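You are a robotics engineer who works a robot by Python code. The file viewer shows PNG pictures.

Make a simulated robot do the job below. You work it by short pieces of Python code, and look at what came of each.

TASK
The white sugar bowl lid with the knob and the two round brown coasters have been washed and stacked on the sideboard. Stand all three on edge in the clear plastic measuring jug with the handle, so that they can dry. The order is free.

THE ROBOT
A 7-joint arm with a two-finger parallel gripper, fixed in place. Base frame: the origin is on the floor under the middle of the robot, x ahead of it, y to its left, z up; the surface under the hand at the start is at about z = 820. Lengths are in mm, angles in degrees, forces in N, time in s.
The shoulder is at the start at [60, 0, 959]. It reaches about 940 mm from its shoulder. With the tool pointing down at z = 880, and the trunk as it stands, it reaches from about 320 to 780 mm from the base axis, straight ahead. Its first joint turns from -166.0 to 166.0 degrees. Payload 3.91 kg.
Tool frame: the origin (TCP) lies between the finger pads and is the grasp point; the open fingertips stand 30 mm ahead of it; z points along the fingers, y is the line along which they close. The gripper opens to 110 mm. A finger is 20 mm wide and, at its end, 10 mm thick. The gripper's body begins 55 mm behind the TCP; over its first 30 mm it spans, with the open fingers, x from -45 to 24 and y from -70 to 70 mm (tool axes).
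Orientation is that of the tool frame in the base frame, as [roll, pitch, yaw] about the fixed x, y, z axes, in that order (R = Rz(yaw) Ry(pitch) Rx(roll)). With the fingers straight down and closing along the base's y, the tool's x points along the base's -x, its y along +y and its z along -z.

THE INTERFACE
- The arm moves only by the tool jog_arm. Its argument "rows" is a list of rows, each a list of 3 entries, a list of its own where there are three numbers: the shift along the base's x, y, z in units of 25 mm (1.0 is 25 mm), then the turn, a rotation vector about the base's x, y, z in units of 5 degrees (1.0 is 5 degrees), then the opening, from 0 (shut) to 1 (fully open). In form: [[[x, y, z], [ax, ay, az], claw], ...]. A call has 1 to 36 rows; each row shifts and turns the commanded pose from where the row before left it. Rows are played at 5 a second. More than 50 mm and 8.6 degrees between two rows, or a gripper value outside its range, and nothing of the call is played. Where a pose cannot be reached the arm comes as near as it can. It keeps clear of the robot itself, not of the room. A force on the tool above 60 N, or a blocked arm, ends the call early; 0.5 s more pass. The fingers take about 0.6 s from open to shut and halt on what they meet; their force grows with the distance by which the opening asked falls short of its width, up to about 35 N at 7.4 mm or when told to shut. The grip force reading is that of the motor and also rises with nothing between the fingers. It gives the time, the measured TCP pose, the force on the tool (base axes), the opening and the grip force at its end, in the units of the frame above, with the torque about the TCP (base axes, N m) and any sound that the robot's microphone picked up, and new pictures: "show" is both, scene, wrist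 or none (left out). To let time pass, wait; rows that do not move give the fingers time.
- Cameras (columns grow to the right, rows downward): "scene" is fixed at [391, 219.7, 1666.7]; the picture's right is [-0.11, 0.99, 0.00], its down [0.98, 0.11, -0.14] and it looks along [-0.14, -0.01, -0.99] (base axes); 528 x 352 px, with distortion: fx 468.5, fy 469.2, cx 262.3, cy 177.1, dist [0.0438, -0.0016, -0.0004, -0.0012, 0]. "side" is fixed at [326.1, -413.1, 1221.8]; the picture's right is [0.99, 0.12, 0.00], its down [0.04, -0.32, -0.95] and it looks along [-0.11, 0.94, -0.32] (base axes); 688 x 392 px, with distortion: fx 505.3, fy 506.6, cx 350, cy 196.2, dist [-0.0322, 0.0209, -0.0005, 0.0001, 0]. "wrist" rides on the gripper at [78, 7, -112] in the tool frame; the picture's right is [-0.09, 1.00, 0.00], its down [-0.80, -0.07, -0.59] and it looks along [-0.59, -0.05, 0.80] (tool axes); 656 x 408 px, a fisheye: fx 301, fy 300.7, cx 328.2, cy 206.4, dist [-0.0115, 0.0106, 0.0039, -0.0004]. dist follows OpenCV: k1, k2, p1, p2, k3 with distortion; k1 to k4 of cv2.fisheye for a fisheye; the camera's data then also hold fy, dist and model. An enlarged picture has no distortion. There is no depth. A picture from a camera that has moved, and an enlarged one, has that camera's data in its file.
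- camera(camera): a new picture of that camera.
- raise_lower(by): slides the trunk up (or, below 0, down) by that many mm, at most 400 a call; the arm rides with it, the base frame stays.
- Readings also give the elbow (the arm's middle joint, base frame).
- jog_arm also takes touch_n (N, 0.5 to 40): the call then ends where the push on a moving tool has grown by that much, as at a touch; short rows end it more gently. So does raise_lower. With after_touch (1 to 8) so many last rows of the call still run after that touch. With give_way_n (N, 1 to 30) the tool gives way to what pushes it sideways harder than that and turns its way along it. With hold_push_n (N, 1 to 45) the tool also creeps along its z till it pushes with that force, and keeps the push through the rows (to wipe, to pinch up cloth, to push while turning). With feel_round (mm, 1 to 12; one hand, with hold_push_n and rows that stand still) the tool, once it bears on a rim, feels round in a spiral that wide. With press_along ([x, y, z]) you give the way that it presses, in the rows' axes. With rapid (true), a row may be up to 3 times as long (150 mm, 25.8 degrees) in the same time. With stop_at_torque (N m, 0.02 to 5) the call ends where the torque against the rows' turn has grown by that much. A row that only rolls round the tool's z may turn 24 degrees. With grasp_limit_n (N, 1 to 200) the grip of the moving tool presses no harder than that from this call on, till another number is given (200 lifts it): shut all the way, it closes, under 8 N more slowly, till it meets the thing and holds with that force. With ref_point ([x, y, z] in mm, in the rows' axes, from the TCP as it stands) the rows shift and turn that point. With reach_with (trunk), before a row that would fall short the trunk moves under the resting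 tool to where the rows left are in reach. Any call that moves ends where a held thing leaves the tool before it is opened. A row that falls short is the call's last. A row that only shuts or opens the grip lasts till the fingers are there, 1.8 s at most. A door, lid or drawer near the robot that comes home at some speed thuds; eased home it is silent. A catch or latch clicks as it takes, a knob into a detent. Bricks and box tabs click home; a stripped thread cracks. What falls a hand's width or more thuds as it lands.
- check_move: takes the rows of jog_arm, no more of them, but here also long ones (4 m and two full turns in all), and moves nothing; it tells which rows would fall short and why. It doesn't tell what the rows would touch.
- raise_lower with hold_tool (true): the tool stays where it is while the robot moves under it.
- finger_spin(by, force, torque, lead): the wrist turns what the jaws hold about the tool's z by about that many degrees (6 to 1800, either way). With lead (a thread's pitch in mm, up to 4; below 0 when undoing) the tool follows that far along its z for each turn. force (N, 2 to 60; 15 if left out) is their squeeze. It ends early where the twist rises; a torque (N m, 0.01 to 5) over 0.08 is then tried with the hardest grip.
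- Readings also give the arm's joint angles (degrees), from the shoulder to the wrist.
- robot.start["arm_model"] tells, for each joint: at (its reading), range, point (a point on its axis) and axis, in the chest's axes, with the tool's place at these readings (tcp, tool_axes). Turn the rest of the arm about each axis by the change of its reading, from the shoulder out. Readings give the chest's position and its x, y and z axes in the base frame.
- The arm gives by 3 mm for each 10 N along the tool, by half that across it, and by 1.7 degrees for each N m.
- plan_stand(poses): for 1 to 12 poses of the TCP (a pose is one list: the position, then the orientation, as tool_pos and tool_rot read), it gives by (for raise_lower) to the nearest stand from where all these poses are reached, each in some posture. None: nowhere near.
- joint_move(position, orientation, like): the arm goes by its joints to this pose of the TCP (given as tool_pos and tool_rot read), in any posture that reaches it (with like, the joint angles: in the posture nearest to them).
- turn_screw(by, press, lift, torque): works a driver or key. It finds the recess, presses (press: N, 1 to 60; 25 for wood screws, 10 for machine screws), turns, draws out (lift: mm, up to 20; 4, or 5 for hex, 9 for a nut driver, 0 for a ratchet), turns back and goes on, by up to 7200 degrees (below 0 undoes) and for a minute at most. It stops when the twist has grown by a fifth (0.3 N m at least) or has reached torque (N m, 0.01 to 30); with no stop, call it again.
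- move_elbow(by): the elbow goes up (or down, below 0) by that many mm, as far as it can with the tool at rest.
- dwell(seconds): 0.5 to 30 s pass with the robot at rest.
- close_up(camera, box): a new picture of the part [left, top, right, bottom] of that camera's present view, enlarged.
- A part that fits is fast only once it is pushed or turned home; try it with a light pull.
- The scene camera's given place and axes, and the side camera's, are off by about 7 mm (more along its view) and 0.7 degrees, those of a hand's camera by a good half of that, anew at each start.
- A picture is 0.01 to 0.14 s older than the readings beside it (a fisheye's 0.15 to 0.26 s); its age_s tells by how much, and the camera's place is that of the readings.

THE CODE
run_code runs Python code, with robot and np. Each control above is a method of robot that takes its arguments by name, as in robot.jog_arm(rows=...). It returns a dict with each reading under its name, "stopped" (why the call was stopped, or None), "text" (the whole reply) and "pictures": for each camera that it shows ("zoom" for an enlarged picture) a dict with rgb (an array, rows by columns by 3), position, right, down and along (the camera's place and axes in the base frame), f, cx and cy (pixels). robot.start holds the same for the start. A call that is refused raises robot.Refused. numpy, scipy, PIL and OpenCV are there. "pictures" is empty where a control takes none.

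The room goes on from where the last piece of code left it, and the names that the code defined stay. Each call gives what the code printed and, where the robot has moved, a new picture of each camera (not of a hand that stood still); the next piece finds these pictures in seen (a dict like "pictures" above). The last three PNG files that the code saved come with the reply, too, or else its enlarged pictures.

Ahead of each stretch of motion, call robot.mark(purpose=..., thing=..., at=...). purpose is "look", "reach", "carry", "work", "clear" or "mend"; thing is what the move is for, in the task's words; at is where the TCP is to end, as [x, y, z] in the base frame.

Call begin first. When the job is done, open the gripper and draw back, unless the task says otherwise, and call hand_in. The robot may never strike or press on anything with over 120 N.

Request:
begin()

```text
The code runs in /workdir/runs/start0.
time_s: 0.0
tool_pos: [277.8, 398.5, 1096.0]
tool_rot: [-179.9, 0.0, -180.0]
wrist_force: [-0.2, 0.0, 0.2]
moment: [0.03, 0.01, 0.01]
grip_width: 110.5
finger_force: 0.0
joint angles: [-39.5, 11.0, 25.8, 90.2, -4.8, 79.9, 65.7]
elbow: [130.1, 78.3, 1323.7]
trunk travel left (down, up): [-404.0, 206.0]
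chest position: [0.2, 0.9, 958.9]
chest axes: [[1.0, 0.0, 0.0], [0.0, 1.0, -0.0002], [0.0, 0.0002, 1.0]]
at 0 s; pictures: scene, wrist, side
```

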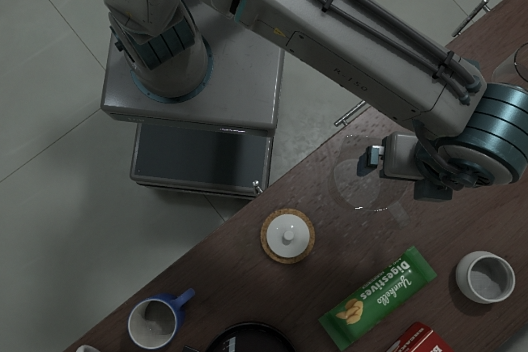

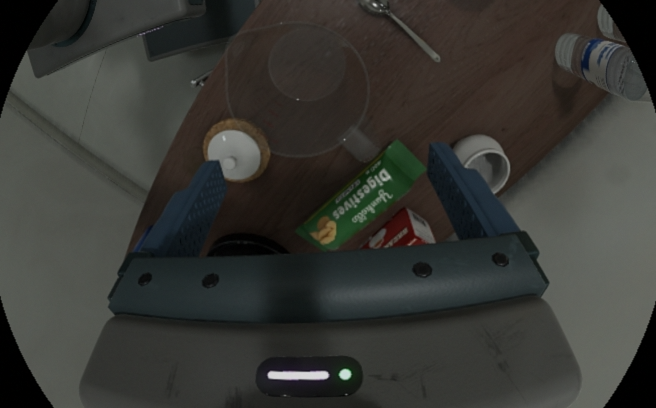

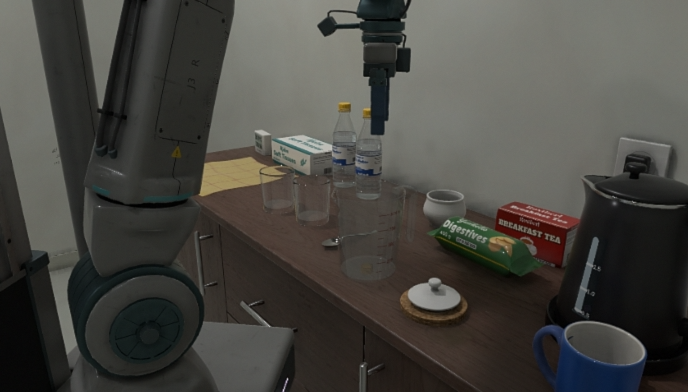

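```python
from PIL import Image
print(robot.start.keys())
print(robot.start['arm_model'])
for k,v in robot.start['pictures'].items():
    print(k,{a:b for a,b in v.items() if a!='rgb'})
z1=robot.close_up(camera='side',box=[385,260,485,335])
z2=robot.close_up(camera='side',box=[310,165,440,295])
z3=robot.close_up(camera='scene',box=[245,195,335,275])
for z in (z1,z2,z3):
    print(z['text']); print({a:(b if a!='rgb' else b.shape) for a,b in z['pictures']['zoom'].items()})
```

```text
dict_keys(['stopped', 'text', 'time_s', 'tool_pos', 'tool_rot', 'wrist_force', 'moment', 'grip_width', 'finger_force', 'joint angles', 'elbow', 'trunk travel left (down, up)', 'chest position', 'chest axes', 'pictures', 'arm_model'])
{'at': [-39.45, 10.97, 25.79, 90.25, -4.8, 79.88, 65.71], 'range': [[-164.0, 164.0], [-84.0, 118.0], [-147.0, 147.0], [2.0, 147.0], [-164.0, 164.0], [-115.0, 115.0], [-172.0, 172.0]], 'point': [[60.0, -0.2, -159.9], [60.0, -0.2, 0.1], [76.7, 13.6, 112.0], [131.2, 79.6, 366.7], [182.2, 184.8, 384.1], [278.7, 398.3, 342.4], [278.7, 398.4, 272.4]], 'axis': [[0.0, 0.0002, -1.0], [-0.6355, 0.7721, 0.0001], [0.1469, 0.1207, 0.9817], [-0.9019, 0.4238, 0.0829], [0.4054, 0.8971, -0.1754], [-0.9112, 0.4119, 0.0004], [-0.0003, 0.0004, -1.0]], 'slides': [False, False, False, False, False, False, False], 'tcp': [278.7, 398.4, 137.4], 'tool_axes': [[-1.0, 0.0005, 0.0003], [0.0005, 1.0, 0.0004], [-0.0003, 0.0004, -1.0]]}
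scene {'position': array([ 391. ,  219.7, 1666.7]), 'right': array([-0.1072,  0.9942,  0.    ]), 'down': array([ 0.9847,  0.1062, -0.1382]), 'along': array([-0.1374, -0.0148, -0.9904]), 'f': 468.5, 'cx': 262.3, 'cy': 177.1, 'fy': 469.2, 'dist': array([ 0.0438, -0.0016, -0.0004, -0.0012,  0.    ]), 'model': 'radial', 'age_s': 0.106}
wrist {'position': array([ 200.9,  404.9, 1207.3]), 'right': array([8.94e-02, 9.96e-01, 4.00e-04]), 'down': array([ 0.8006, -0.0721,  0.5948]), 'along': array([ 0.5924, -0.0529, -0.8039]), 'f': 301.0, 'cx': 328.2, 'cy': 206.4, 'fy': 300.7, 'dist': array([-0.0115,  0.0106,  0.0039, -0.0004]), 'model': 'fisheye', 'age_s': 0.226}
side {'position': array([ 326.1, -413.1, 1221.8]), 'right': array([0.9931, 0.1176, 0.    ]), 'down': array([ 0.0374, -0.3156, -0.9481]), 'along': array([-0.1115,  0.9416, -0.3179]), 'f': 505.3, 'cx': 350.0, 'cy': 196.2, 'fy': 506.6, 'dist': array([-0.0322,  0.0209, -0.0005,  0.0001,  0.    ]), 'model': 'radial', 'age_s': 0.075}
5.15 times; it has an f, cx and cy of its own
{'position': array([ 326.1, -413.1, 1221.8]), 'right': array([0.9931, 0.1176, 0.    ]), 'down': array([ 0.0374, -0.3156, -0.9481]), 'along': array([-0.1115,  0.9416, -0.3179]), 'f': 2603.4, 'cx': -95.5, 'cy': -328.2, 'age_s': 0.075, 'rgb': (389, 688, 3)}
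2.99 times; it has an f, cx and cy of its own
{'position': array([ 326.1, -413.1, 1221.8]), 'right': array([0.9931, 0.1176, 0.    ]), 'down': array([ 0.0374, -0.3156, -0.9481]), 'along': array([-0.1115,  0.9416, -0.3179]), 'f': 1511.7, 'cx': 269.0, 'cy': 93.1, 'age_s': 0.075, 'rgb': (389, 688, 3)}
4.44 times; it has an f, cx and cy of its own
{'position': array([ 391. ,  219.7, 1666.7]), 'right': array([-0.1072,  0.9942,  0.    ]), 'down': array([ 0.9847,  0.1062, -0.1382]), 'along': array([-0.1374, -0.0148, -0.9904]), 'f': 2081.2, 'cx': 141.1, 'cy': -79.6, 'age_s': 0.106, 'rgb': (354, 528, 3)}
at 0 s; pictures: 002_zoom.png, 003_zoom.png, 004_zoom.png
```

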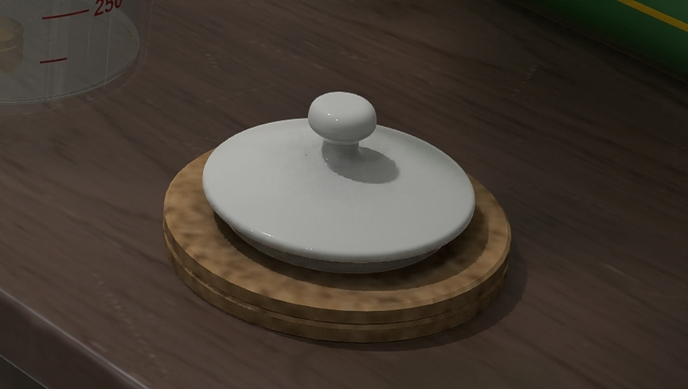

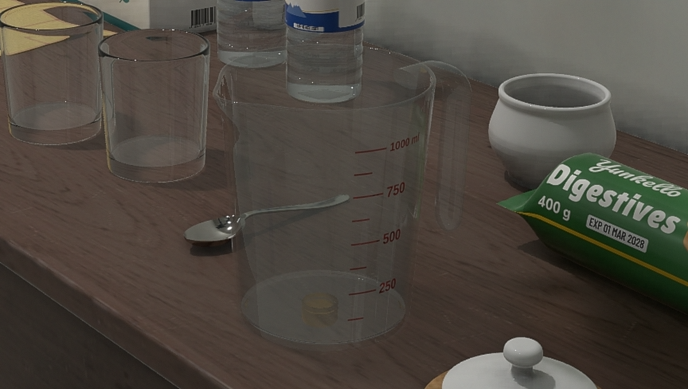

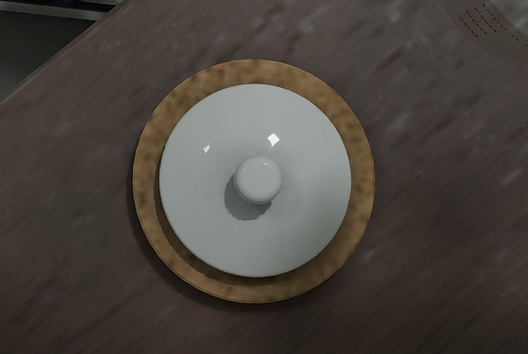

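```python
z4=robot.close_up(camera='side',box=[335,235,405,290])
z5=robot.close_up(camera='scene',box=[320,125,430,235])
z6=robot.close_up(camera='wrist',box=[200,10,400,190])
for z in (z4,z5,z6):
    print(z['text']); print({a:(b if a!='rgb' else b.shape) for a,b in z['pictures']['zoom'].items()})
```

```text
7.06 times; it has an f, cx and cy of its own
{'position': array([ 326.1, -413.1, 1221.8]), 'right': array([0.9931, 0.1176, 0.    ]), 'down': array([ 0.0374, -0.3156, -0.9481]), 'along': array([-0.1115,  0.9416, -0.3179]), 'f': 3567.1, 'cx': 202.6, 'cy': -273.3, 'age_s': 0.075, 'rgb': (389, 688, 3)}
3.23 times; it has an f, cx and cy of its own
{'position': array([ 391. ,  219.7, 1666.7]), 'right': array([-0.1072,  0.9942,  0.    ]), 'down': array([ 0.9847,  0.1062, -0.1382]), 'along': array([-0.1374, -0.0148, -0.9904]), 'f': 1511.2, 'cx': -98.5, 'cy': 167.6, 'age_s': 0.106, 'rgb': (354, 528, 3)}
2.63 times; it has an f, cx and cy of its own
{'position': array([ 200.9,  404.9, 1207.3]), 'right': array([8.94e-02, 9.96e-01, 4.00e-04]), 'down': array([ 0.8006, -0.0721,  0.5948]), 'along': array([ 0.5924, -0.0529, -0.8039]), 'f': 791.1, 'cx': 428.6, 'cy': 678.3, 'age_s': 0.226, 'rgb': (656, 656, 3)}
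at 0 s; pictures: 005_zoom.png, 006_zoom.png, 007_zoom.png
```

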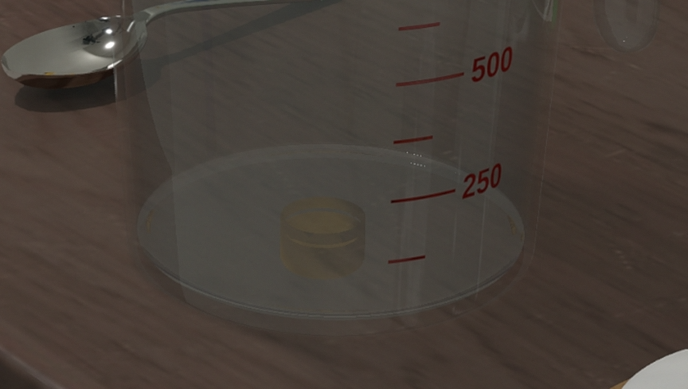

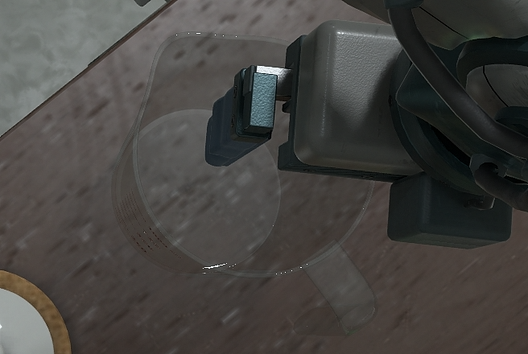

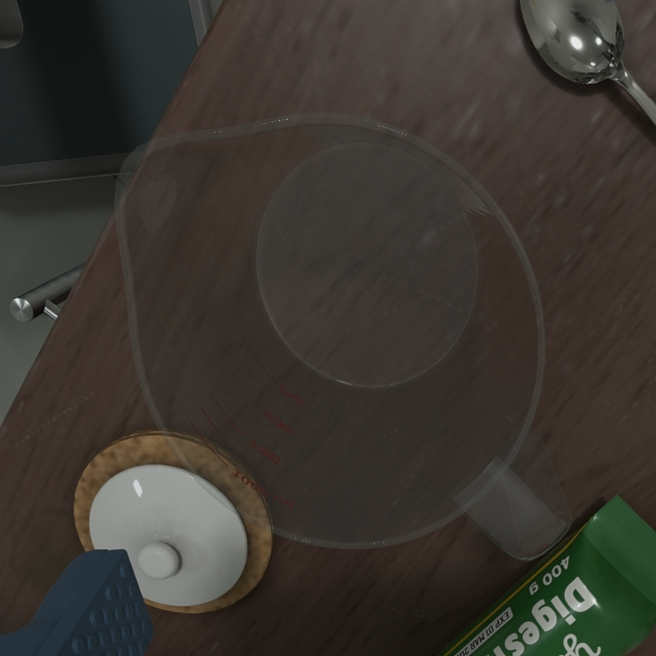

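```python
import cv2
from scipy.optimize import least_squares
from scipy.spatial.transform import Rotation as Rot
def P(z): return z['pictures']['zoom']
def camR(c): 
    R=np.array([c['right'],c['down'],c['along']],float)
    u,s,vt=np.linalg.svd(R); return u@vt
def proj(c,X):
    X=np.atleast_2d(np.array(X,float)); q=(X-c['position'])@camR(c).T
    fx=c['f']; fy=c.get('fy',fx); m=c.get('model')
    K=np.array([[fx,0,c['cx']],[0,fy,c['cy']],[0,0,1.]])
    if m=='fisheye':
        r=np.hypot(q[:,0],q[:,1]); th=np.arctan2(r,q[:,2]); k=c['dist']
        td=th*(1+k[0]*th**2+k[1]*th**4+k[2]*th**6+k[3]*th**8)
        return np.c_[c['cx']+fx*td*q[:,0]/r,c['cy']+fy*td*q[:,1]/r]
    if m=='radial':
        return cv2.projectPoints(q,np.zeros(3),np.zeros(3),K,np.array(c['dist'],float))[0][:,0]
    return np.c_[c['cx']+fx*q[:,0]/q[:,2],c['cy']+fy*q[:,1]/q[:,2]]
def ray(c,uv):
    uv=np.atleast_2d(np.array(uv,float)); fx=c['f']; fy=c.get('fy',fx); m=c.get('model')
    K=np.array([[fx,0,c['cx']],[0,fy,c['cy']],[0,0,1.]])
    if m=='fisheye': n=cv2.fisheye.undistortPoints(uv[:,None],K,np.array(c['dist'],float))[:,0]
    elif m=='radial': n=cv2.undistortPoints(uv[:,None],K,np.array(c['dist'],float))[:,0]
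    else: n=np.c_[(uv[:,0]-c['cx'])/fx,(uv[:,1]-c['cy'])/fy]
    d=np.c_[n,np.ones(len(n))]@camR(c); return d/np.linalg.norm(d,axis=1)[:,None]
def onz(c,uv,z):
    d=ray(c,uv); t=(z-c['position'][2])/d[:,2]; return c['position']+d*t[:,None]
def tri(obs):
    A=np.zeros((3,3));b=np.zeros(3)
    for c,uv in obs:
        d=ray(c,uv)[0]; M=np.eye(3)-np.outer(d,d); A+=M; b+=M@c['position']
    X=np.linalg.solve(A,b)
    return X,[np.linalg.norm(np.cross(X-c['position'],ray(c,uv)[0])) for c,uv in obs]
np.set_printoptions(precision=1,suppress=True)
print('knob',tri([(P(z1),[342,117]),(P(z3),[258,180]),(P(z6),[158,560])]))
print('jug bottom',tri([(P(z4),[331,230]),(P(z5),[202,187]),(P(z6),[368,264])]))
print('coaster',onz(P(z3),[[133,180],[375,180],[254,59],[254,303]],832))
print('lid',onz(P(z3),[[159,180],[351,180],[254,84],[254,277]],842))
print('jugbot',onz(P(z6),[[257,264],[478,264],[368,143],[368,387]],823))
print('edge',onz(robot.start['pictures']['scene'],[[65,351],[200,240],[330,137],[480,17]],820))
print('edge',onz(P(z6),[[0,428],[222,0]],820))
z7=robot.close_up(camera='side',box=[325,170,420,225])
z8=robot.close_up(camera='wrist',box=[190,105,285,200])
z9=robot.close_up(camera='side',box=[300,0,440,145])
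```

```text
knob (array([372.3, 260.6, 865.4]), [np.float64(0.29105744865298133), np.float64(3.2700375718308385), np.float64(3.072700243893111)])
jug bottom (array([263.1, 375.1, 825.4]), [np.float64(1.776804288805243), np.float64(4.0643597163360585), np.float64(5.478442176954817)])
coaster [[379.3 215.2 832. ]
 [368.9 311.  832. ]
 [326.2 258.3 832. ]
 [422.1 267.9 832. ]]
lid [[378.3 225.4 842. ]
 [370.2 300.5 842. ]
 [336.8 258.8 842. ]
 [411.7 266.3 842. ]]
jugbot [[253.9 325.3 823. ]
 [262.5 421.1 823. ]
 [214.9 379.3 823. ]
 [310.1 366.3 823. ]]
edge [[608.3 -96.4 820. ]
 [398.2 108.5 820. ]
 [186.  323.3 820. ]
 [-73.8 583.7 820. ]]
edge [[314.4 182.5 820. ]
 [166.3 330.9 820. ]]
at 0 s; pictures: 008_zoom.png, 009_zoom.png, 010_zoom.png
```

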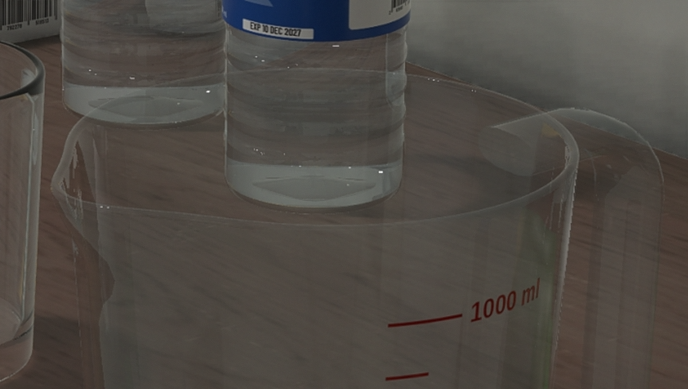

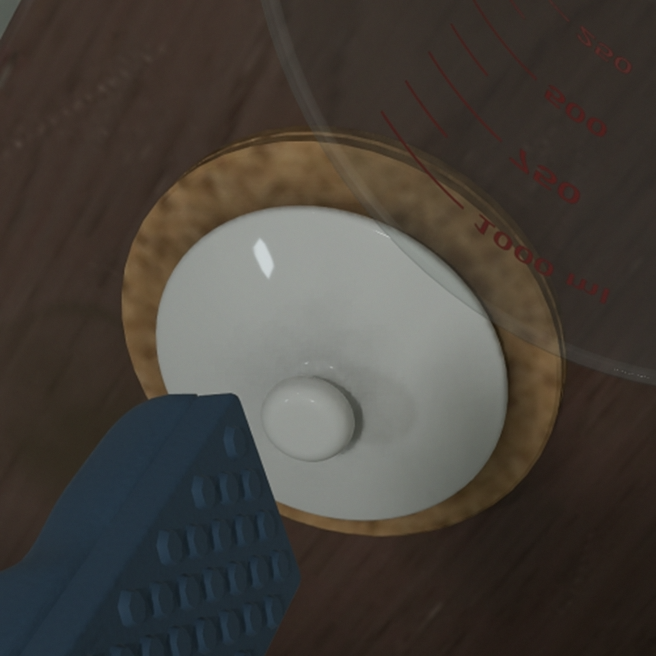

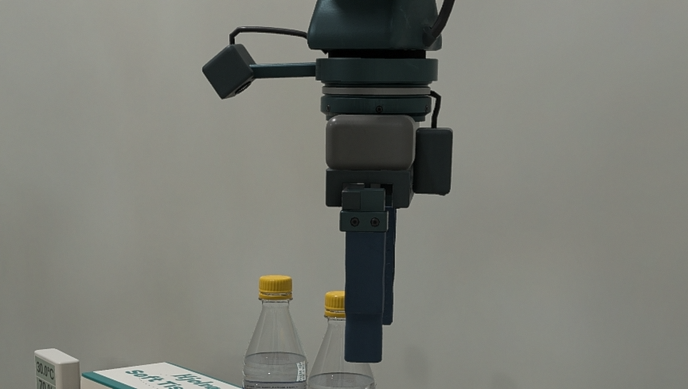

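```python
def save(c,name,scale=2,gain=1.0,crop=None,pts=None,lines=None):
    im=np.clip(c['rgb'].astype(float)*gain,0,255).astype(np.uint8)
    im=cv2.resize(im,None,fx=scale,fy=scale,interpolation=cv2.INTER_CUBIC)
    f=lambda p:(np.array(p)+0.5)*scale-0.5
    if lines is not None:
        for L in lines: cv2.polylines(im,[np.round(f(L)*16).astype(np.int32)],False,(255,0,0),1,cv2.LINE_AA,4)
    if pts is not None:
        for p in pts: cv2.circle(im,tuple(int(v) for v in np.round(f(p))),2,(0,255,0),-1)
    if crop: im=im[int(crop[1]*scale):int(crop[3]*scale),int(crop[0]*scale):int(crop[2]*scale)]
    Image.fromarray(im).save(name)
tcp=np.array([277.8,398.5,1096.0])
tips=np.array([[tcp[0]+a,tcp[1]+b,1066] for b in(-65,-55,55,65) for a in(-10,10)])
print(proj(P(z9),tips)); print(proj(P(z5),tips)); print(proj(P(z8),tips)); print(proj(robot.start['pictures']['wrist'],tips))
save(P(z5),'a.png',2,1.8)
save(P(z1),'b.png',2,1.5)
save(robot.start['pictures']['wrist'],'c.png',2,1.8,pts=proj(robot.start['pictures']['wrist'],tips))
```

```text
[[343.3 364.8]
 [378.8 365.6]
 [344.7 361.2]
 [379.8 362. ]
 [358.2 326.9]
 [389.2 327.6]
 [359.3 324.2]
 [390.  324.8]]
[[214.4 102.7]
 [210.5 151.4]
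 [239.1 105.3]
 [235.3 154. ]
 [511.7 134.1]
 [509.1 183.1]
 [536.5 136.8]
 [534.1 185.8]]
[[ 180.3  397.3]
 [ 250.2  583.9]
 [ 289.8  388.2]
 [ 352.1  576.1]
 [1544.6  284.3]
 [1517.7  486.5]
 [1663.5  274.5]
 [1627.8  478.1]]
[[210.8 160.8]
 [220.3 190.6]
 [227.  158.7]
 [235.9 189.1]
 [430.7 142.4]
 [427.8 174.5]
 [447.9 141.8]
 [444.2 173.6]]
at 0 s; pictures: a.png, b.png, c.png
```

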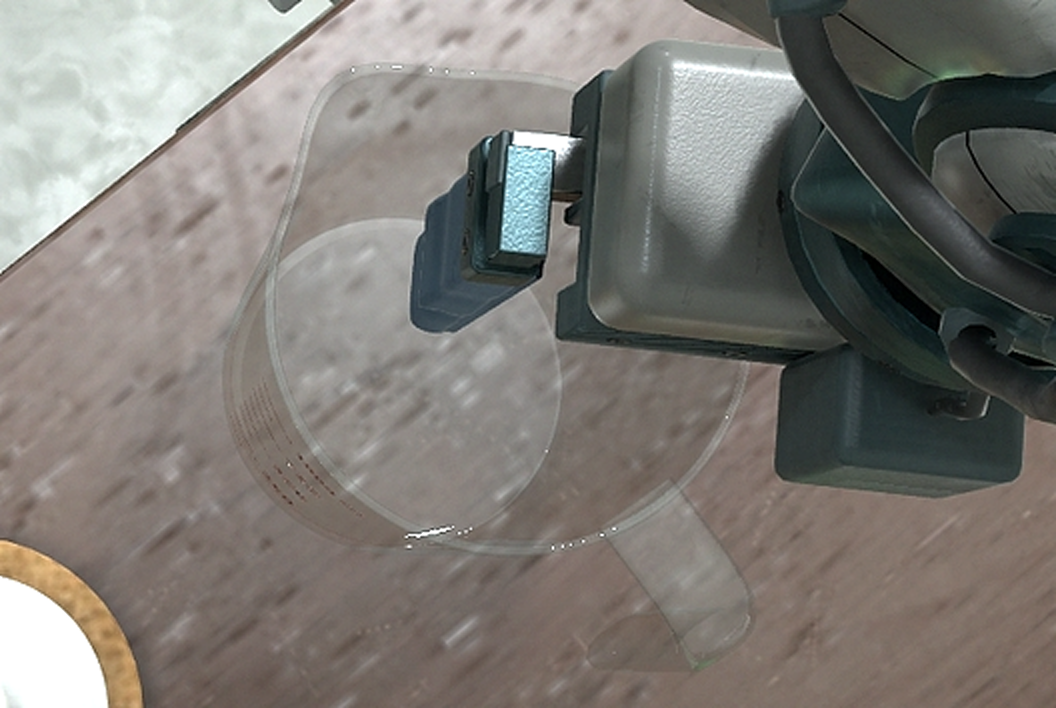

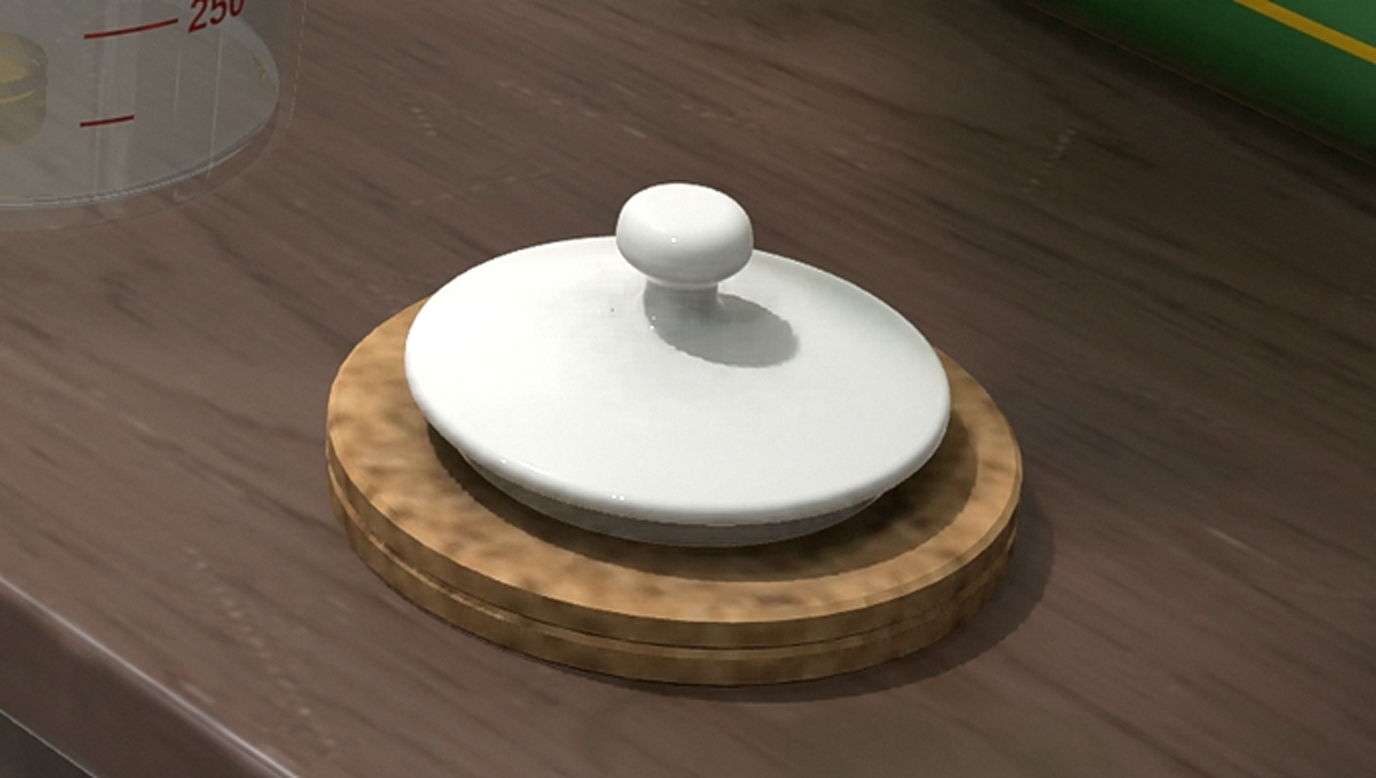

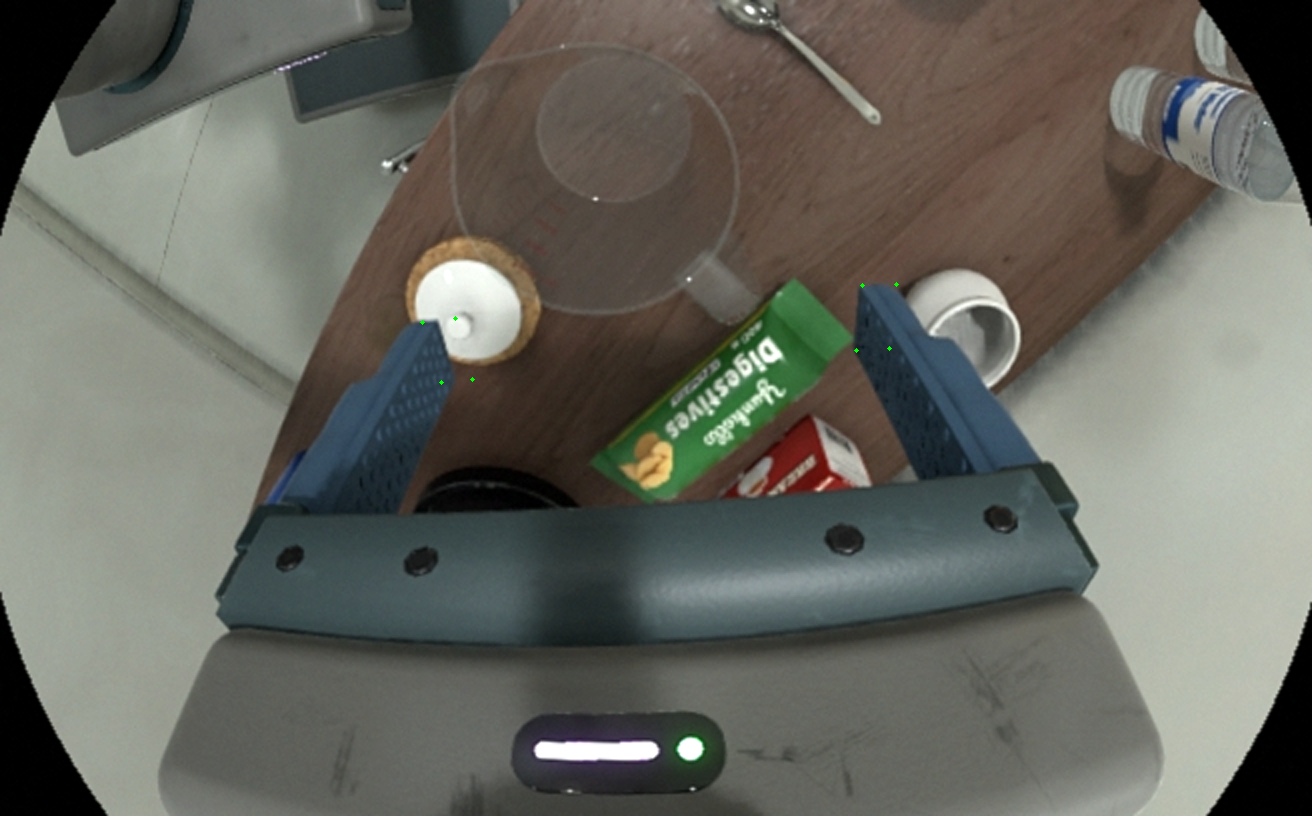

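```python
za=robot.close_up(camera='wrist',box=[405,125,525,215])
zb=robot.close_up(camera='scene',box=[445,240,527,315])
save(P(za),'a.png',1.5,1.8)
save(P(zb),'b.png',1.5,1.5)
save(P(z7),'c.png',1.5,2.0)
```

```text
at 0 s; pictures: a.png, b.png, c.png
```

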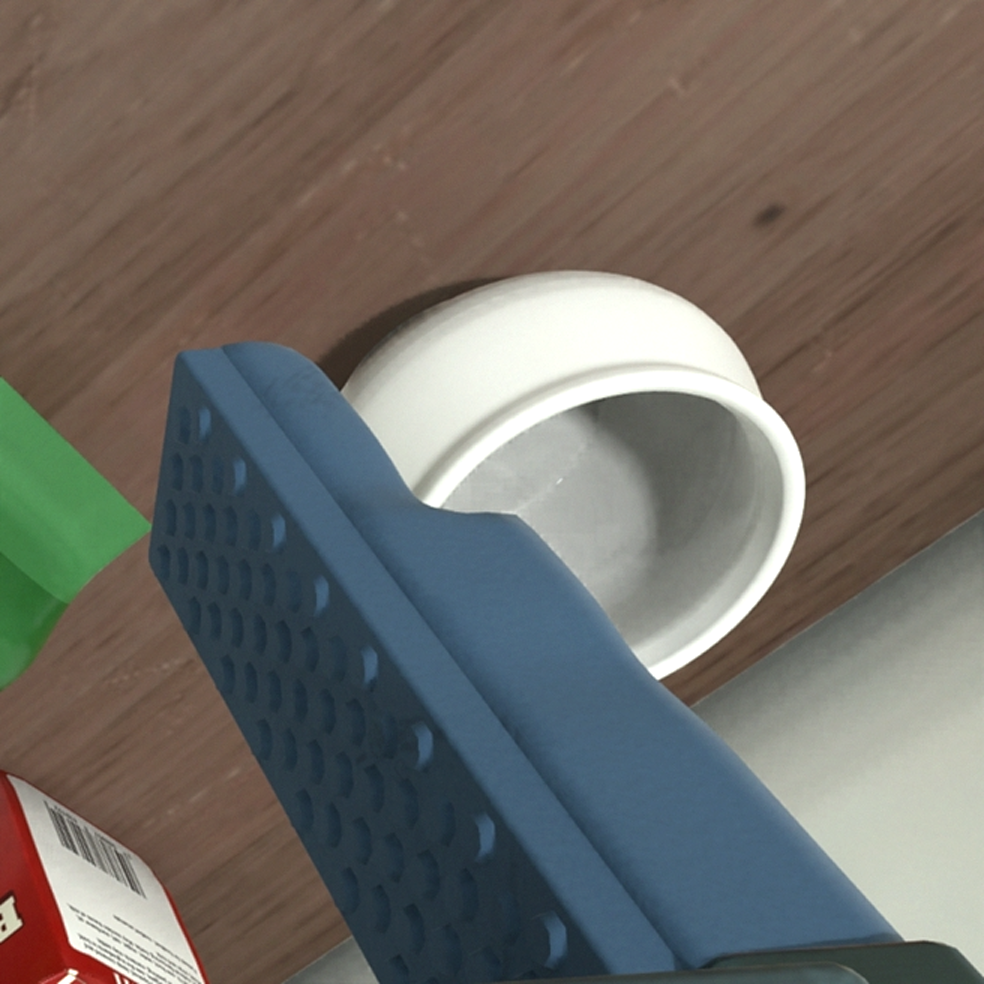

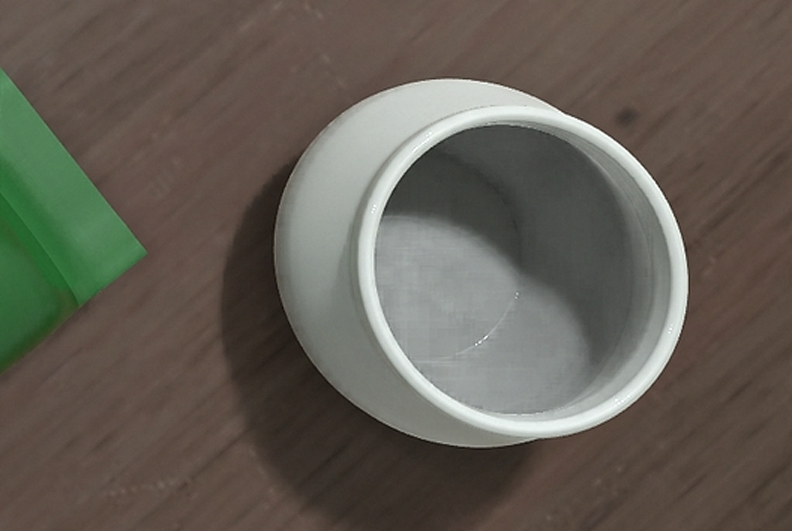

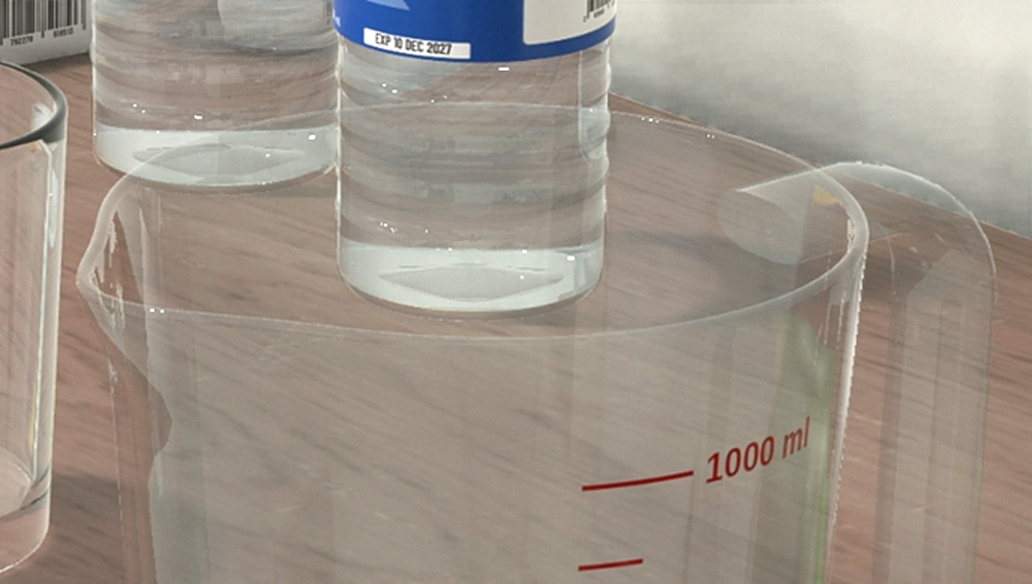

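```python
def corr(c,e):
    # e: shift(3, camera axes), rotvec deg (camera axes)
    R=camR(c); d=dict(c); d['position']=c['position']+R.T@e[:3]
    R2=Rot.from_rotvec(np.radians(e[3:])).as_matrix().T@R
    d['right'],d['down'],d['along']=R2; return d
print({a:b for a,b in P(za).items() if a!='rgb'}); print({a:b for a,b in P(z8).items() if a!='rgb'})
def circ(x,y,z,r,n=180):
    t=np.linspace(0,2*np.pi,n); return np.c_[x+r*np.cos(t),y+r*np.sin(t),np.full(n,z)]
def cres(c,uv,x,y,z,r):
    # distance (mm) of ray to circle, signed
    Q=onz(c,uv,z); d=ray(c,uv); v=Q[:,:2]-[x,y]; rr=np.linalg.norm(v,axis=1); n=np.c_[v/rr[:,None],np.zeros(len(v))]
    t=np.c_[-n[:,1],n[:,0],np.zeros(len(v))]; m=np.cross(t,d); m/=np.linalg.norm(m,axis=1)[:,None]
    return (rr-r)*np.abs((m*n).sum(1))
def pres(c,uv,X):
    d=ray(c,uv)[0]; v=np.array(X)-c['position']; return v-d*(v@d)
C=[ # cam, pic, circle, pts, sigma
('side',P(z1),'coast',[(163.5,210),(511,236),(360,310),(250,291),(200,266),(450,294),(490,271),(190,163),(490,190)],0.4),
('scene',P(z3),'coast',[(133.5,180),(375,180),(254,59),(254,302)],0.4),
('wrist',P(z8),'coast',[(122,300),(564,370),(375,535),(300,141),(200,170),(500,498)],0.4),
('side',P(z1),'lid',[(203,181),(475,203),(345,260),(250,128),(430,144)],0.7),
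('scene',P(z3),'lid',[(159.5,180),(351,180),(254,84),(254,277)],0.4),
('wrist',P(z8),'lid',[(156,335),(508,395),(305,206),(370,519)],0.5),
('side',P(z4),'jb',[(138,228),(524,236),(331,144),(340,316)],0.5),
('scene',P(z5),'jb',[(281,190),(195,109),(140,133),(272,228),(250,254)],0.6),
('wrist',P(z6),'jb',[(257,262),(478,268),(366,143),(372,387)],0.5),
('side',P(z7),'jt',[(574,157),(330,223),(450,214),(530,193),(330,70),(470,88),(540,114),(150,86),(100,105)],0.5),
('scene',P(z5),'jt',[(135,155),(371,184),(256,275),(305,265),(350,232),(150,212),(180,249)],0.5),
('wrist',P(z6),'jt',[(542,340),(350,546),(495,207),(400,132),(500,468),(260,525),(190,470),(430,528)],0.5),
]
Pt=[('side',P(z1),'knob',(342,117),0.5),('scene',P(z3),'knob',(258,180),0.5),('wrist',P(z8),'knob',(309,419),0.5),
('wrist',P(za),'knot',(768/1.5,214/1.5),0.7),('scene',P(zb),'knot',(627/1.5,117/1.5),0.7),
('wrist',P(za),'pk',(152/1.5,527/1.5),0.7),('scene',P(zb),'pk',(147/1.5,253/1.5),0.7),
('wrist',P(z6),'pk2',(617,494),0.7),('scene',robot.start['pictures']['scene'],'pk2',(413.5,245.5),1.5),('side',P(z2),'pk2',(498,203),0.7),
]
K=[('side',P(z9),(345,362),[267.8,333.3,1066],0.8),('side',P(z9),(382,363),[287.8,333.3,1066],0.8),('side',P(z9),(393,325),[287.8,453.7,1066],0.8),
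('scene',P(z5),(206,139),[277.8,333.3,1068],1.5),
('wrist',P(z8),(236,393),[267.8,343.3,1066],0.7),('wrist',P(z8),(301,577),[287.8,343.3,1066],0.7),
('wrist',P(za),(177/1.5,352/1.5),[267.8,453.7,1066],0.7),('wrist',P(za),(149/1.5,562/1.5),[287.8,453.7,1066],0.7)]
def unpack(p):
    E={'scene':p[0:6],'side':p[6:12],'wrist':p[12:18]}
    G={'coast':p[18:22],'lid':p[22:26],'jb':p[26:30],'jt':np.r_[p[26:28],p[30:32]],'knob':np.r_[p[22:24],p[32]],'knot':p[33:36],'pk':p[36:39],'pk2':p[39:42]}
    return E,G
def F(p):
    E,G=unpack(p); r=[]
    for n,c,g,uv,s in C: r+=list(cres(corr(c,E[n]),uv,*G[g])/s)
    for n,c,g,uv,s in Pt: r+=list(pres(corr(c,E[n]),uv,G[g])/s)
    for n,c,uv,X,s in K: r+=list(pres(corr(c,E[n]),uv,X)/s)
    for n,k in(('scene',1),('side',1),('wrist',.55)): r+=list(E[n]/(k*np.array([4,4,7,.45,.45,.45])))
    r.append((G['coast'][2]-G['knot'][2]-11)/1.0)
    return np.array(r)
p0=np.r_[np.zeros(18),374,263,832,48,374,263,842,38,263,375,823,48,965,58,865,400,650,820,430,520,840,390,480,840]
s=least_squares(F,p0,loss='soft_l1'); E,G=unpack(s.x)
np.set_printoptions(precision=2,suppress=True)
print(E);print(G);print(np.round(F(s.x),1))
print(np.sqrt(np.diag(np.linalg.inv(s.jac.T@s.jac)))[18:])
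```

```text
{'position': array([ 200.9,  404.9, 1207.3]), 'right': array([0.1, 1. , 0. ]), 'down': array([ 0.8, -0.1,  0.6]), 'along': array([ 0.6, -0.1, -0.8]), 'f': 1231.8, 'cx': -321.5, 'cy': 509.5, 'age_s': 0.226}
{'position': array([ 200.9,  404.9, 1207.3]), 'right': array([0.1, 1. , 0. ]), 'down': array([ 0.8, -0.1,  0.6]), 'along': array([ 0.6, -0.1, -0.8]), 'f': 1758.4, 'cx': 910.4, 'cy': 681.0, 'age_s': 0.226}
{'scene': array([  0.25,  -5.81, -17.8 ,   0.04,  -0.04,   0.02]), 'side': array([ 2.44,  0.7 ,  9.88,  0.02, -0.23, -0.13]), 'wrist': array([ 2.26, -0.9 ,  4.97,  0.02,  0.09,  0.05])}
{'coast': array([369.83, 263.25, 834.28,  49.  ]), 'lid': array([370.09, 263.14, 844.04,  38.49]), 'jb': array([263.11, 376.22, 828.66,  46.74]), 'jt': array([263.11, 376.22, 966.65,  57.83]), 'knob': array([370.09, 263.14, 865.78]), 'knot': array([363.79, 656.7 , 823.27]), 'pk': array([409.92, 526.21, 853.4 ]), 'pk2': array([362.81, 482.64, 852.24])}
[-0.2  0.3  0.5  0.9  1.3 -1.3 -1.6 -0.5  0.8 -0.  -0.  -0.  -0.4  1.1
  1.3  0.2 -0.2 -1.2 -0.5 -0.4 -0.3  1.3  0.9  0.5 -0.3 -0.2 -0.2 -0.2
  0.7  0.1  0.5 -0.3 -0.   0.  -0.6 -0.3  0.5  0.5 -0.4 -0.3 -1.   0.
  0.9 -0.1  0.2  0.8 -0.6 -0.4  0.1 -0.2 -0.8 -1.2  0.8  0.6 -1.  -1.1
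  0.2 -0.3  0.5  0.1  1.5  0.6  0.2 -0.  -0.1 -1.2  0.4 -0.1 -0.1  0.
  0.   0.  -0.7  0.1  0.  -0.3 -0.2 -0.  -0.   0.1  0.   0.  -0.1 -0.
  0.   0.1  0.  -0.  -0.1 -0.   0.7  0.1  0.3 -0.4 -0.1 -0.  -0.4 -0.1
 -0.3  0.3  0.  -0.  -0.4 -0.   0.  -0.4  0.   0.1  0.9 -0.3 -0.2 -0.3
  0.2 -0.2  0.9  0.4  0.3 -0.7 -0.  -0.3  0.2 -0.1  0.1  0.1 -1.5 -2.5
  0.1 -0.1  0.   0.6  0.2  1.4  0.  -0.5 -0.3  1.  -0.4  1.3  0.1  0.4
  0.2  0. ]
[1.19 1.21 2.22 0.4  1.17 1.18 2.18 0.34 0.58 0.61 2.28 0.4  1.03 0.42
 1.97 1.41 2.27 2.4  1.56 1.53 2.89 1.23 1.24 2.26]
at 0 s; pictures: none, as the robot has not moved
```

```python
sc=corr(robot.start['pictures']['scene'],E['scene']); sd=corr(robot.start['pictures']['side'],E['side'])
zc=robot.close_up(camera='scene',box=[110,175,320,350])
zd=robot.close_up(camera='side',box=[290,270,687,391])
ze=robot.close_up(camera='side',box=[190,220,420,391])
save(P(zc),'a.png',2,1.8);save(P(zd),'b.png',2,2);save(P(ze),'c.png',2,2)
```

```text
at 0 s; pictures: a.png, b.png, c.png
```

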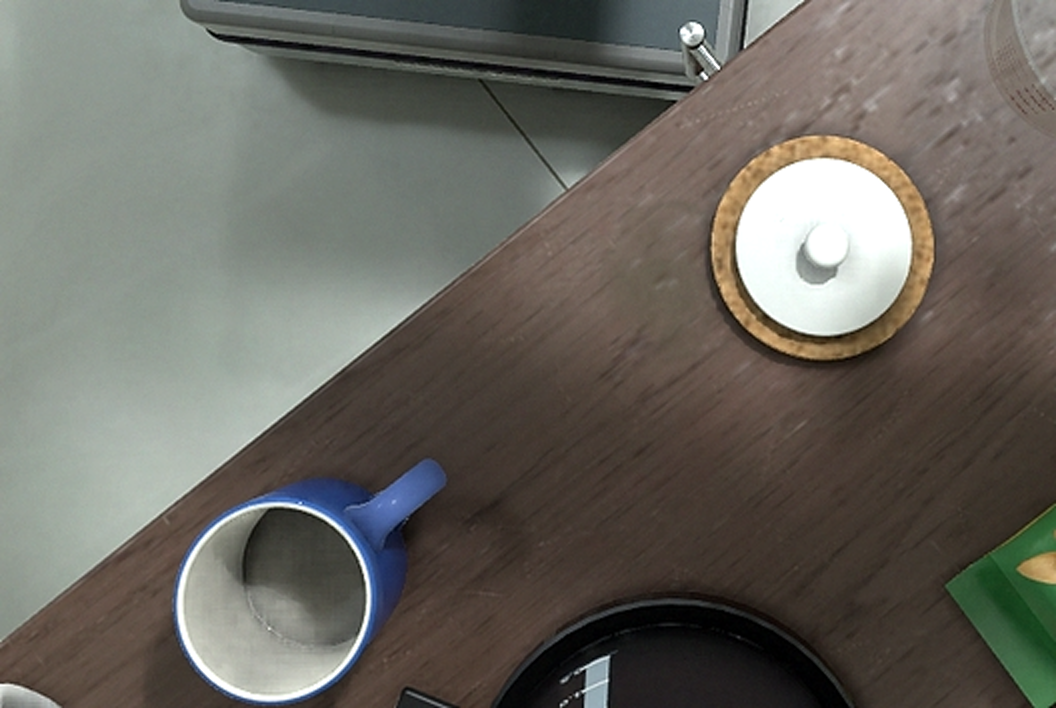

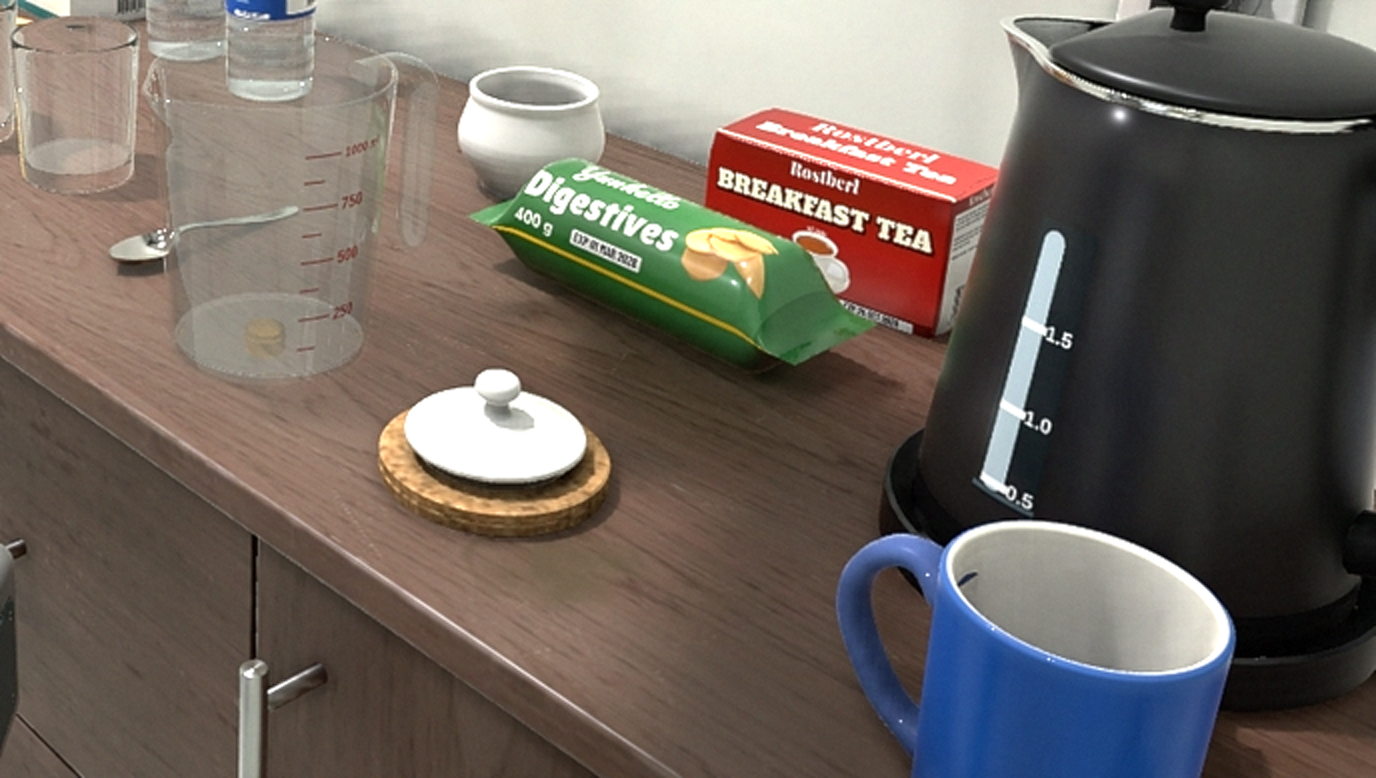

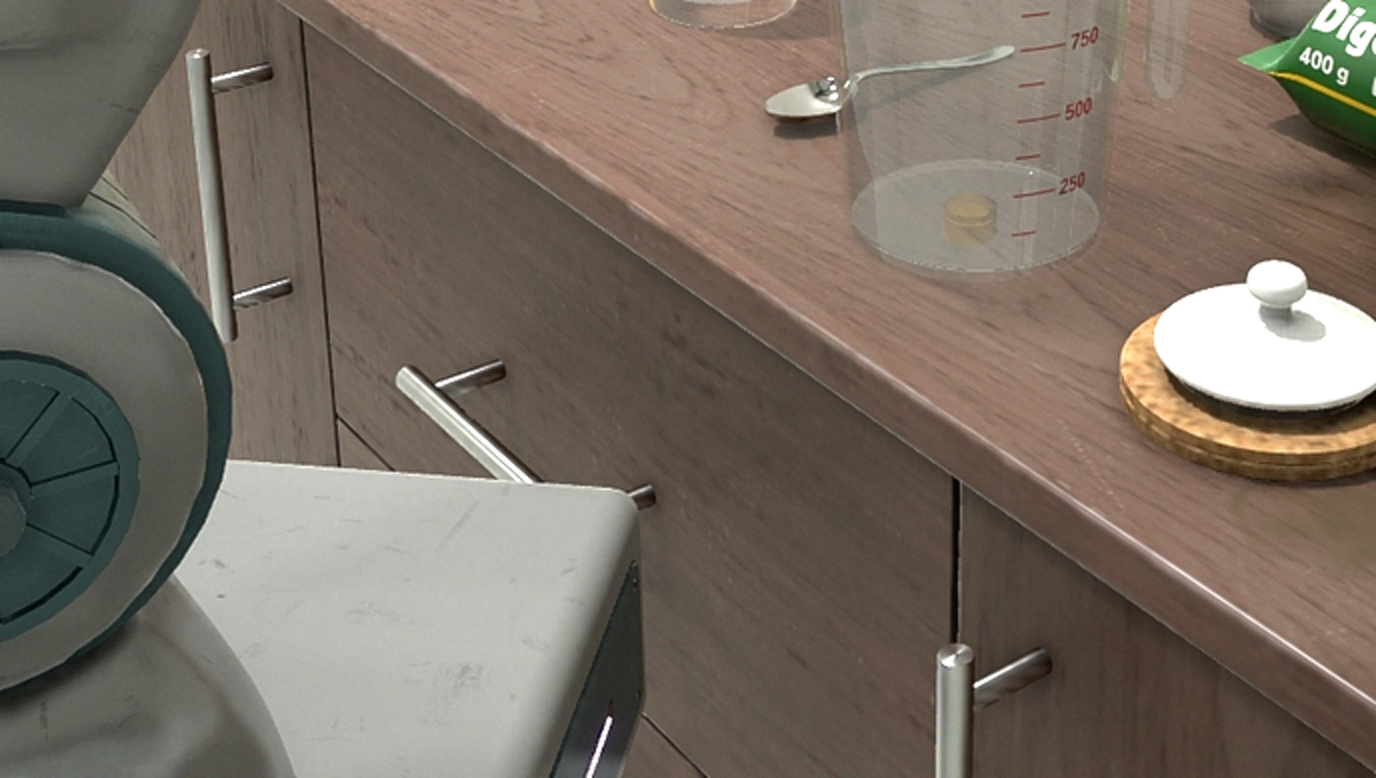

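```python
Czc=corr(P(zc),E['scene']);Czd=corr(P(zd),E['side']);Cze=corr(P(ze),E['side'])
e=onz(Czc,[[0,643/2],[400/2,322/2],[806/2,0]],820); print(e)
u=e[0,:2]-e[2,:2];u/=np.linalg.norm(u); n=np.array([-u[1],u[0]]); print(u,n,np.degrees(np.arctan2(n[1],n[0])))
S0=G['coast'][:2]; d0=(S0-e[1,:2])@n; O=S0-d0*n; print(d0,O)
sn=lambda X:np.r_[(np.array(X)[:2]-O)@u,(np.array(X)[:2]-O)@n,np.array(X)[2:]]
h=tri([(Czc,[691/2,33/2]),(Cze,[955/2,653/2])]);print('handle',h,sn(h[0]))
m=tri([(Czc,[274/2,602/2]),(Czd,[1088/2,596/2])]);print('mug',m,sn(m[0]))
m=tri([(Czc,[440/2,468/2]),(Czd,[840/2,590/2])]);print('mug handle',m,sn(m[0]))
print('platform',tri([(sc,[276,128]),(Cze,[632/2,495/2])]))
print('kettle',[sn(x) for x in onz(Czc,[[680/2,596/2],[520/2,670/2],[830/2,670/2]],840)])
print('pack',[sn(x) for x in onz(Czc,[[947/2,586/2]],852)])
print('edge side',[sn(x) for x in onz(Cze,[[1340/2,680/2],[1000/2,452/2],[560/2,160/2]],822)])
print('edge wrist',[sn(x) for x in onz(corr(P(z6),E['wrist']),[[0,428],[222,0]],820)])
print('jug',sn(G['jt']),'base',sn([60,0]))
```

```text
[[579.18 -76.4  820.  ]
 [423.13  79.45 820.  ]
 [259.01 245.28 820.  ]]
[ 0.71 -0.71] [0.71 0.71] 44.86462018572788
91.88896940014634 [304.71 198.43]
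handle (array([273.56, 193.11, 767.7 ]), [np.float64(0.32091529177552114), np.float64(0.32091529177556094)]) [-18.2  -25.83 767.7 ]
mug (array([531.44,  60.05, 915.57]), [np.float64(0.10475193259653924), np.float64(0.10475193259676836)]) [258.02  63.09 915.57]
mug handle (array([477.52, 112.95, 876.73]), [np.float64(0.6173511905951669), np.float64(0.6173511905950292)]) [182.49  62.19 876.73]
platform (array([165.5 , 221.84, 797.05]), [np.float64(0.025601401282198174), np.float64(0.025601401282147652)])
kettle [array([141.8 , 168.78, 840.  ]), array([214.02, 150.  , 840.  ]), array([110.96, 232.62, 840.  ])]
pack [array([ 49.84, 234.79, 852.  ])]
edge side [array([109.99,   2.82, 822.  ]), array([-31.14,   2.85, 822.  ]), array([-303.92,    1.45,  822.  ])]
edge wrist [array([ 14.75,   0.32, 820.  ]), array([-192.12,   -0.11,  820.  ])]
jug [-155.36   95.94  966.65   57.83] base [ -31.98 -313.42]
at 0 s; pictures: none, as the robot has not moved
```

```python
cur=robot.start
def pose(r): return np.array(r['tool_pos'],float),Rot.from_euler('xyz',r['tool_rot'],degrees=True)
def Rt(az,tilt):
    # closing axis at azimuth az when pointing down; tilt 90 = level, pointing along az
    a=np.array([np.cos(np.radians(az)),np.sin(np.radians(az)),0]);Z=np.array([0,0,1.]);t=np.radians(tilt)
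    z=-Z*np.cos(t)+a*np.sin(t); y=a*np.cos(t)+Z*np.sin(t)
    return Rot.from_matrix(np.c_[np.cross(y,z),y,z])
def torows(p,R,W):
    rows=[]
    for q,Q,g in W:
        rows.append([[float(v) for v in (np.array(q)-p)/25],[float(v) for v in np.degrees((Q*R.inv()).as_rotvec())/5],float(g)]);p=np.array(q,float);R=Q
    return rows
def XY(s,d,z): return np.r_[O+s*u+d*n,z]
p,R=pose(cur)
for s_,az in [(90,55),(90,65),(90,75),(110,55),(110,65),(110,70),(110,75),(120,60)]:
    a=Rt(az,90).as_matrix()[:,2]; c=XY(s_,13,837)
    W=[([370,263,985],Rt(90,0),1),([370,263,854],Rt(90,0),1),(XY(s_,13,854),Rt(az,0),1),(XY(s_,13,920),Rt(az,0),1),(c-80*a+[0,0,60],Rt(az,45),1),(c-95*a,Rt(az,90),.6),(c-50*a,Rt(az,90),.6),(c-50*a+[0,0,120],Rt(az,70),.3),([330,260,1100],Rt(az,0),.3),([263,376,1100],Rt(az,0),.3),([263,376,922],Rt(az,0),.3)]
    r=robot.check_move(rows=torows(p,R,W)); print(s_,az,r['text'])
print(r.keys())
```

```text
90 55 would fall short: row 5, 6, 7, 8, 9 (row 5: joint 4 at its end (1 is at the shoulder); short by 39.0 mm and 21.0 degrees; another posture of the arm reaches the last pose; with reach_with the robot looks for a place from which the rows are in reach)
90 65 would fall short: row 5, 6, 7, 8, 9 (row 5: joint 4 at its end (1 is at the shoulder); short by 29.0 mm and 15.0 degrees; another posture of the arm reaches the last pose; with reach_with the robot looks for a place from which the rows are in reach)
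90 75 would fall short: row 6, 8, 9, 10, 11 (row 6: joint 4 at its end (1 is at the shoulder); short by 60.0 mm and 44.0 degrees; another posture of the arm reaches the last pose; with reach_with the robot looks for a place from which the rows are in reach)
110 55 would fall short: row 5, 6, 7, 8, 9 (row 5: joint 4 at its end (1 is at the shoulder); short by 33.0 mm and 18.0 degrees; another posture of the arm reaches the last pose; with reach_with the robot looks for a place from which the rows are in reach)
110 65 would fall short: row 5, 6, 7, 8, 9 (row 5: joint 4 at its end (1 is at the shoulder); short by 20.0 mm and 10.0 degrees; another posture of the arm reaches the last pose; with reach_with the robot looks for a place from which the rows are in reach)
110 70 would fall short: row 6, 7, 8, 9 (row 6: joint 4 at its end (1 is at the shoulder); short by 62.0 mm and 46.0 degrees; another posture of the arm reaches the last pose; with reach_with the robot looks for a place from which the rows are in reach)
110 75 every row is in reach
120 60 would fall short: row 5, 6, 7, 8, 9 (row 5: joint 4 at its end (1 is at the shoulder); short by 24.0 mm and 12.0 degrees; another posture of the arm reaches the last pose; with reach_with the robot looks for a place from which the rows are in reach)
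dict_keys(['stopped', 'text', 'would fall short', 'pictures'])
at 0 s; pictures: scene, wrist, side
```

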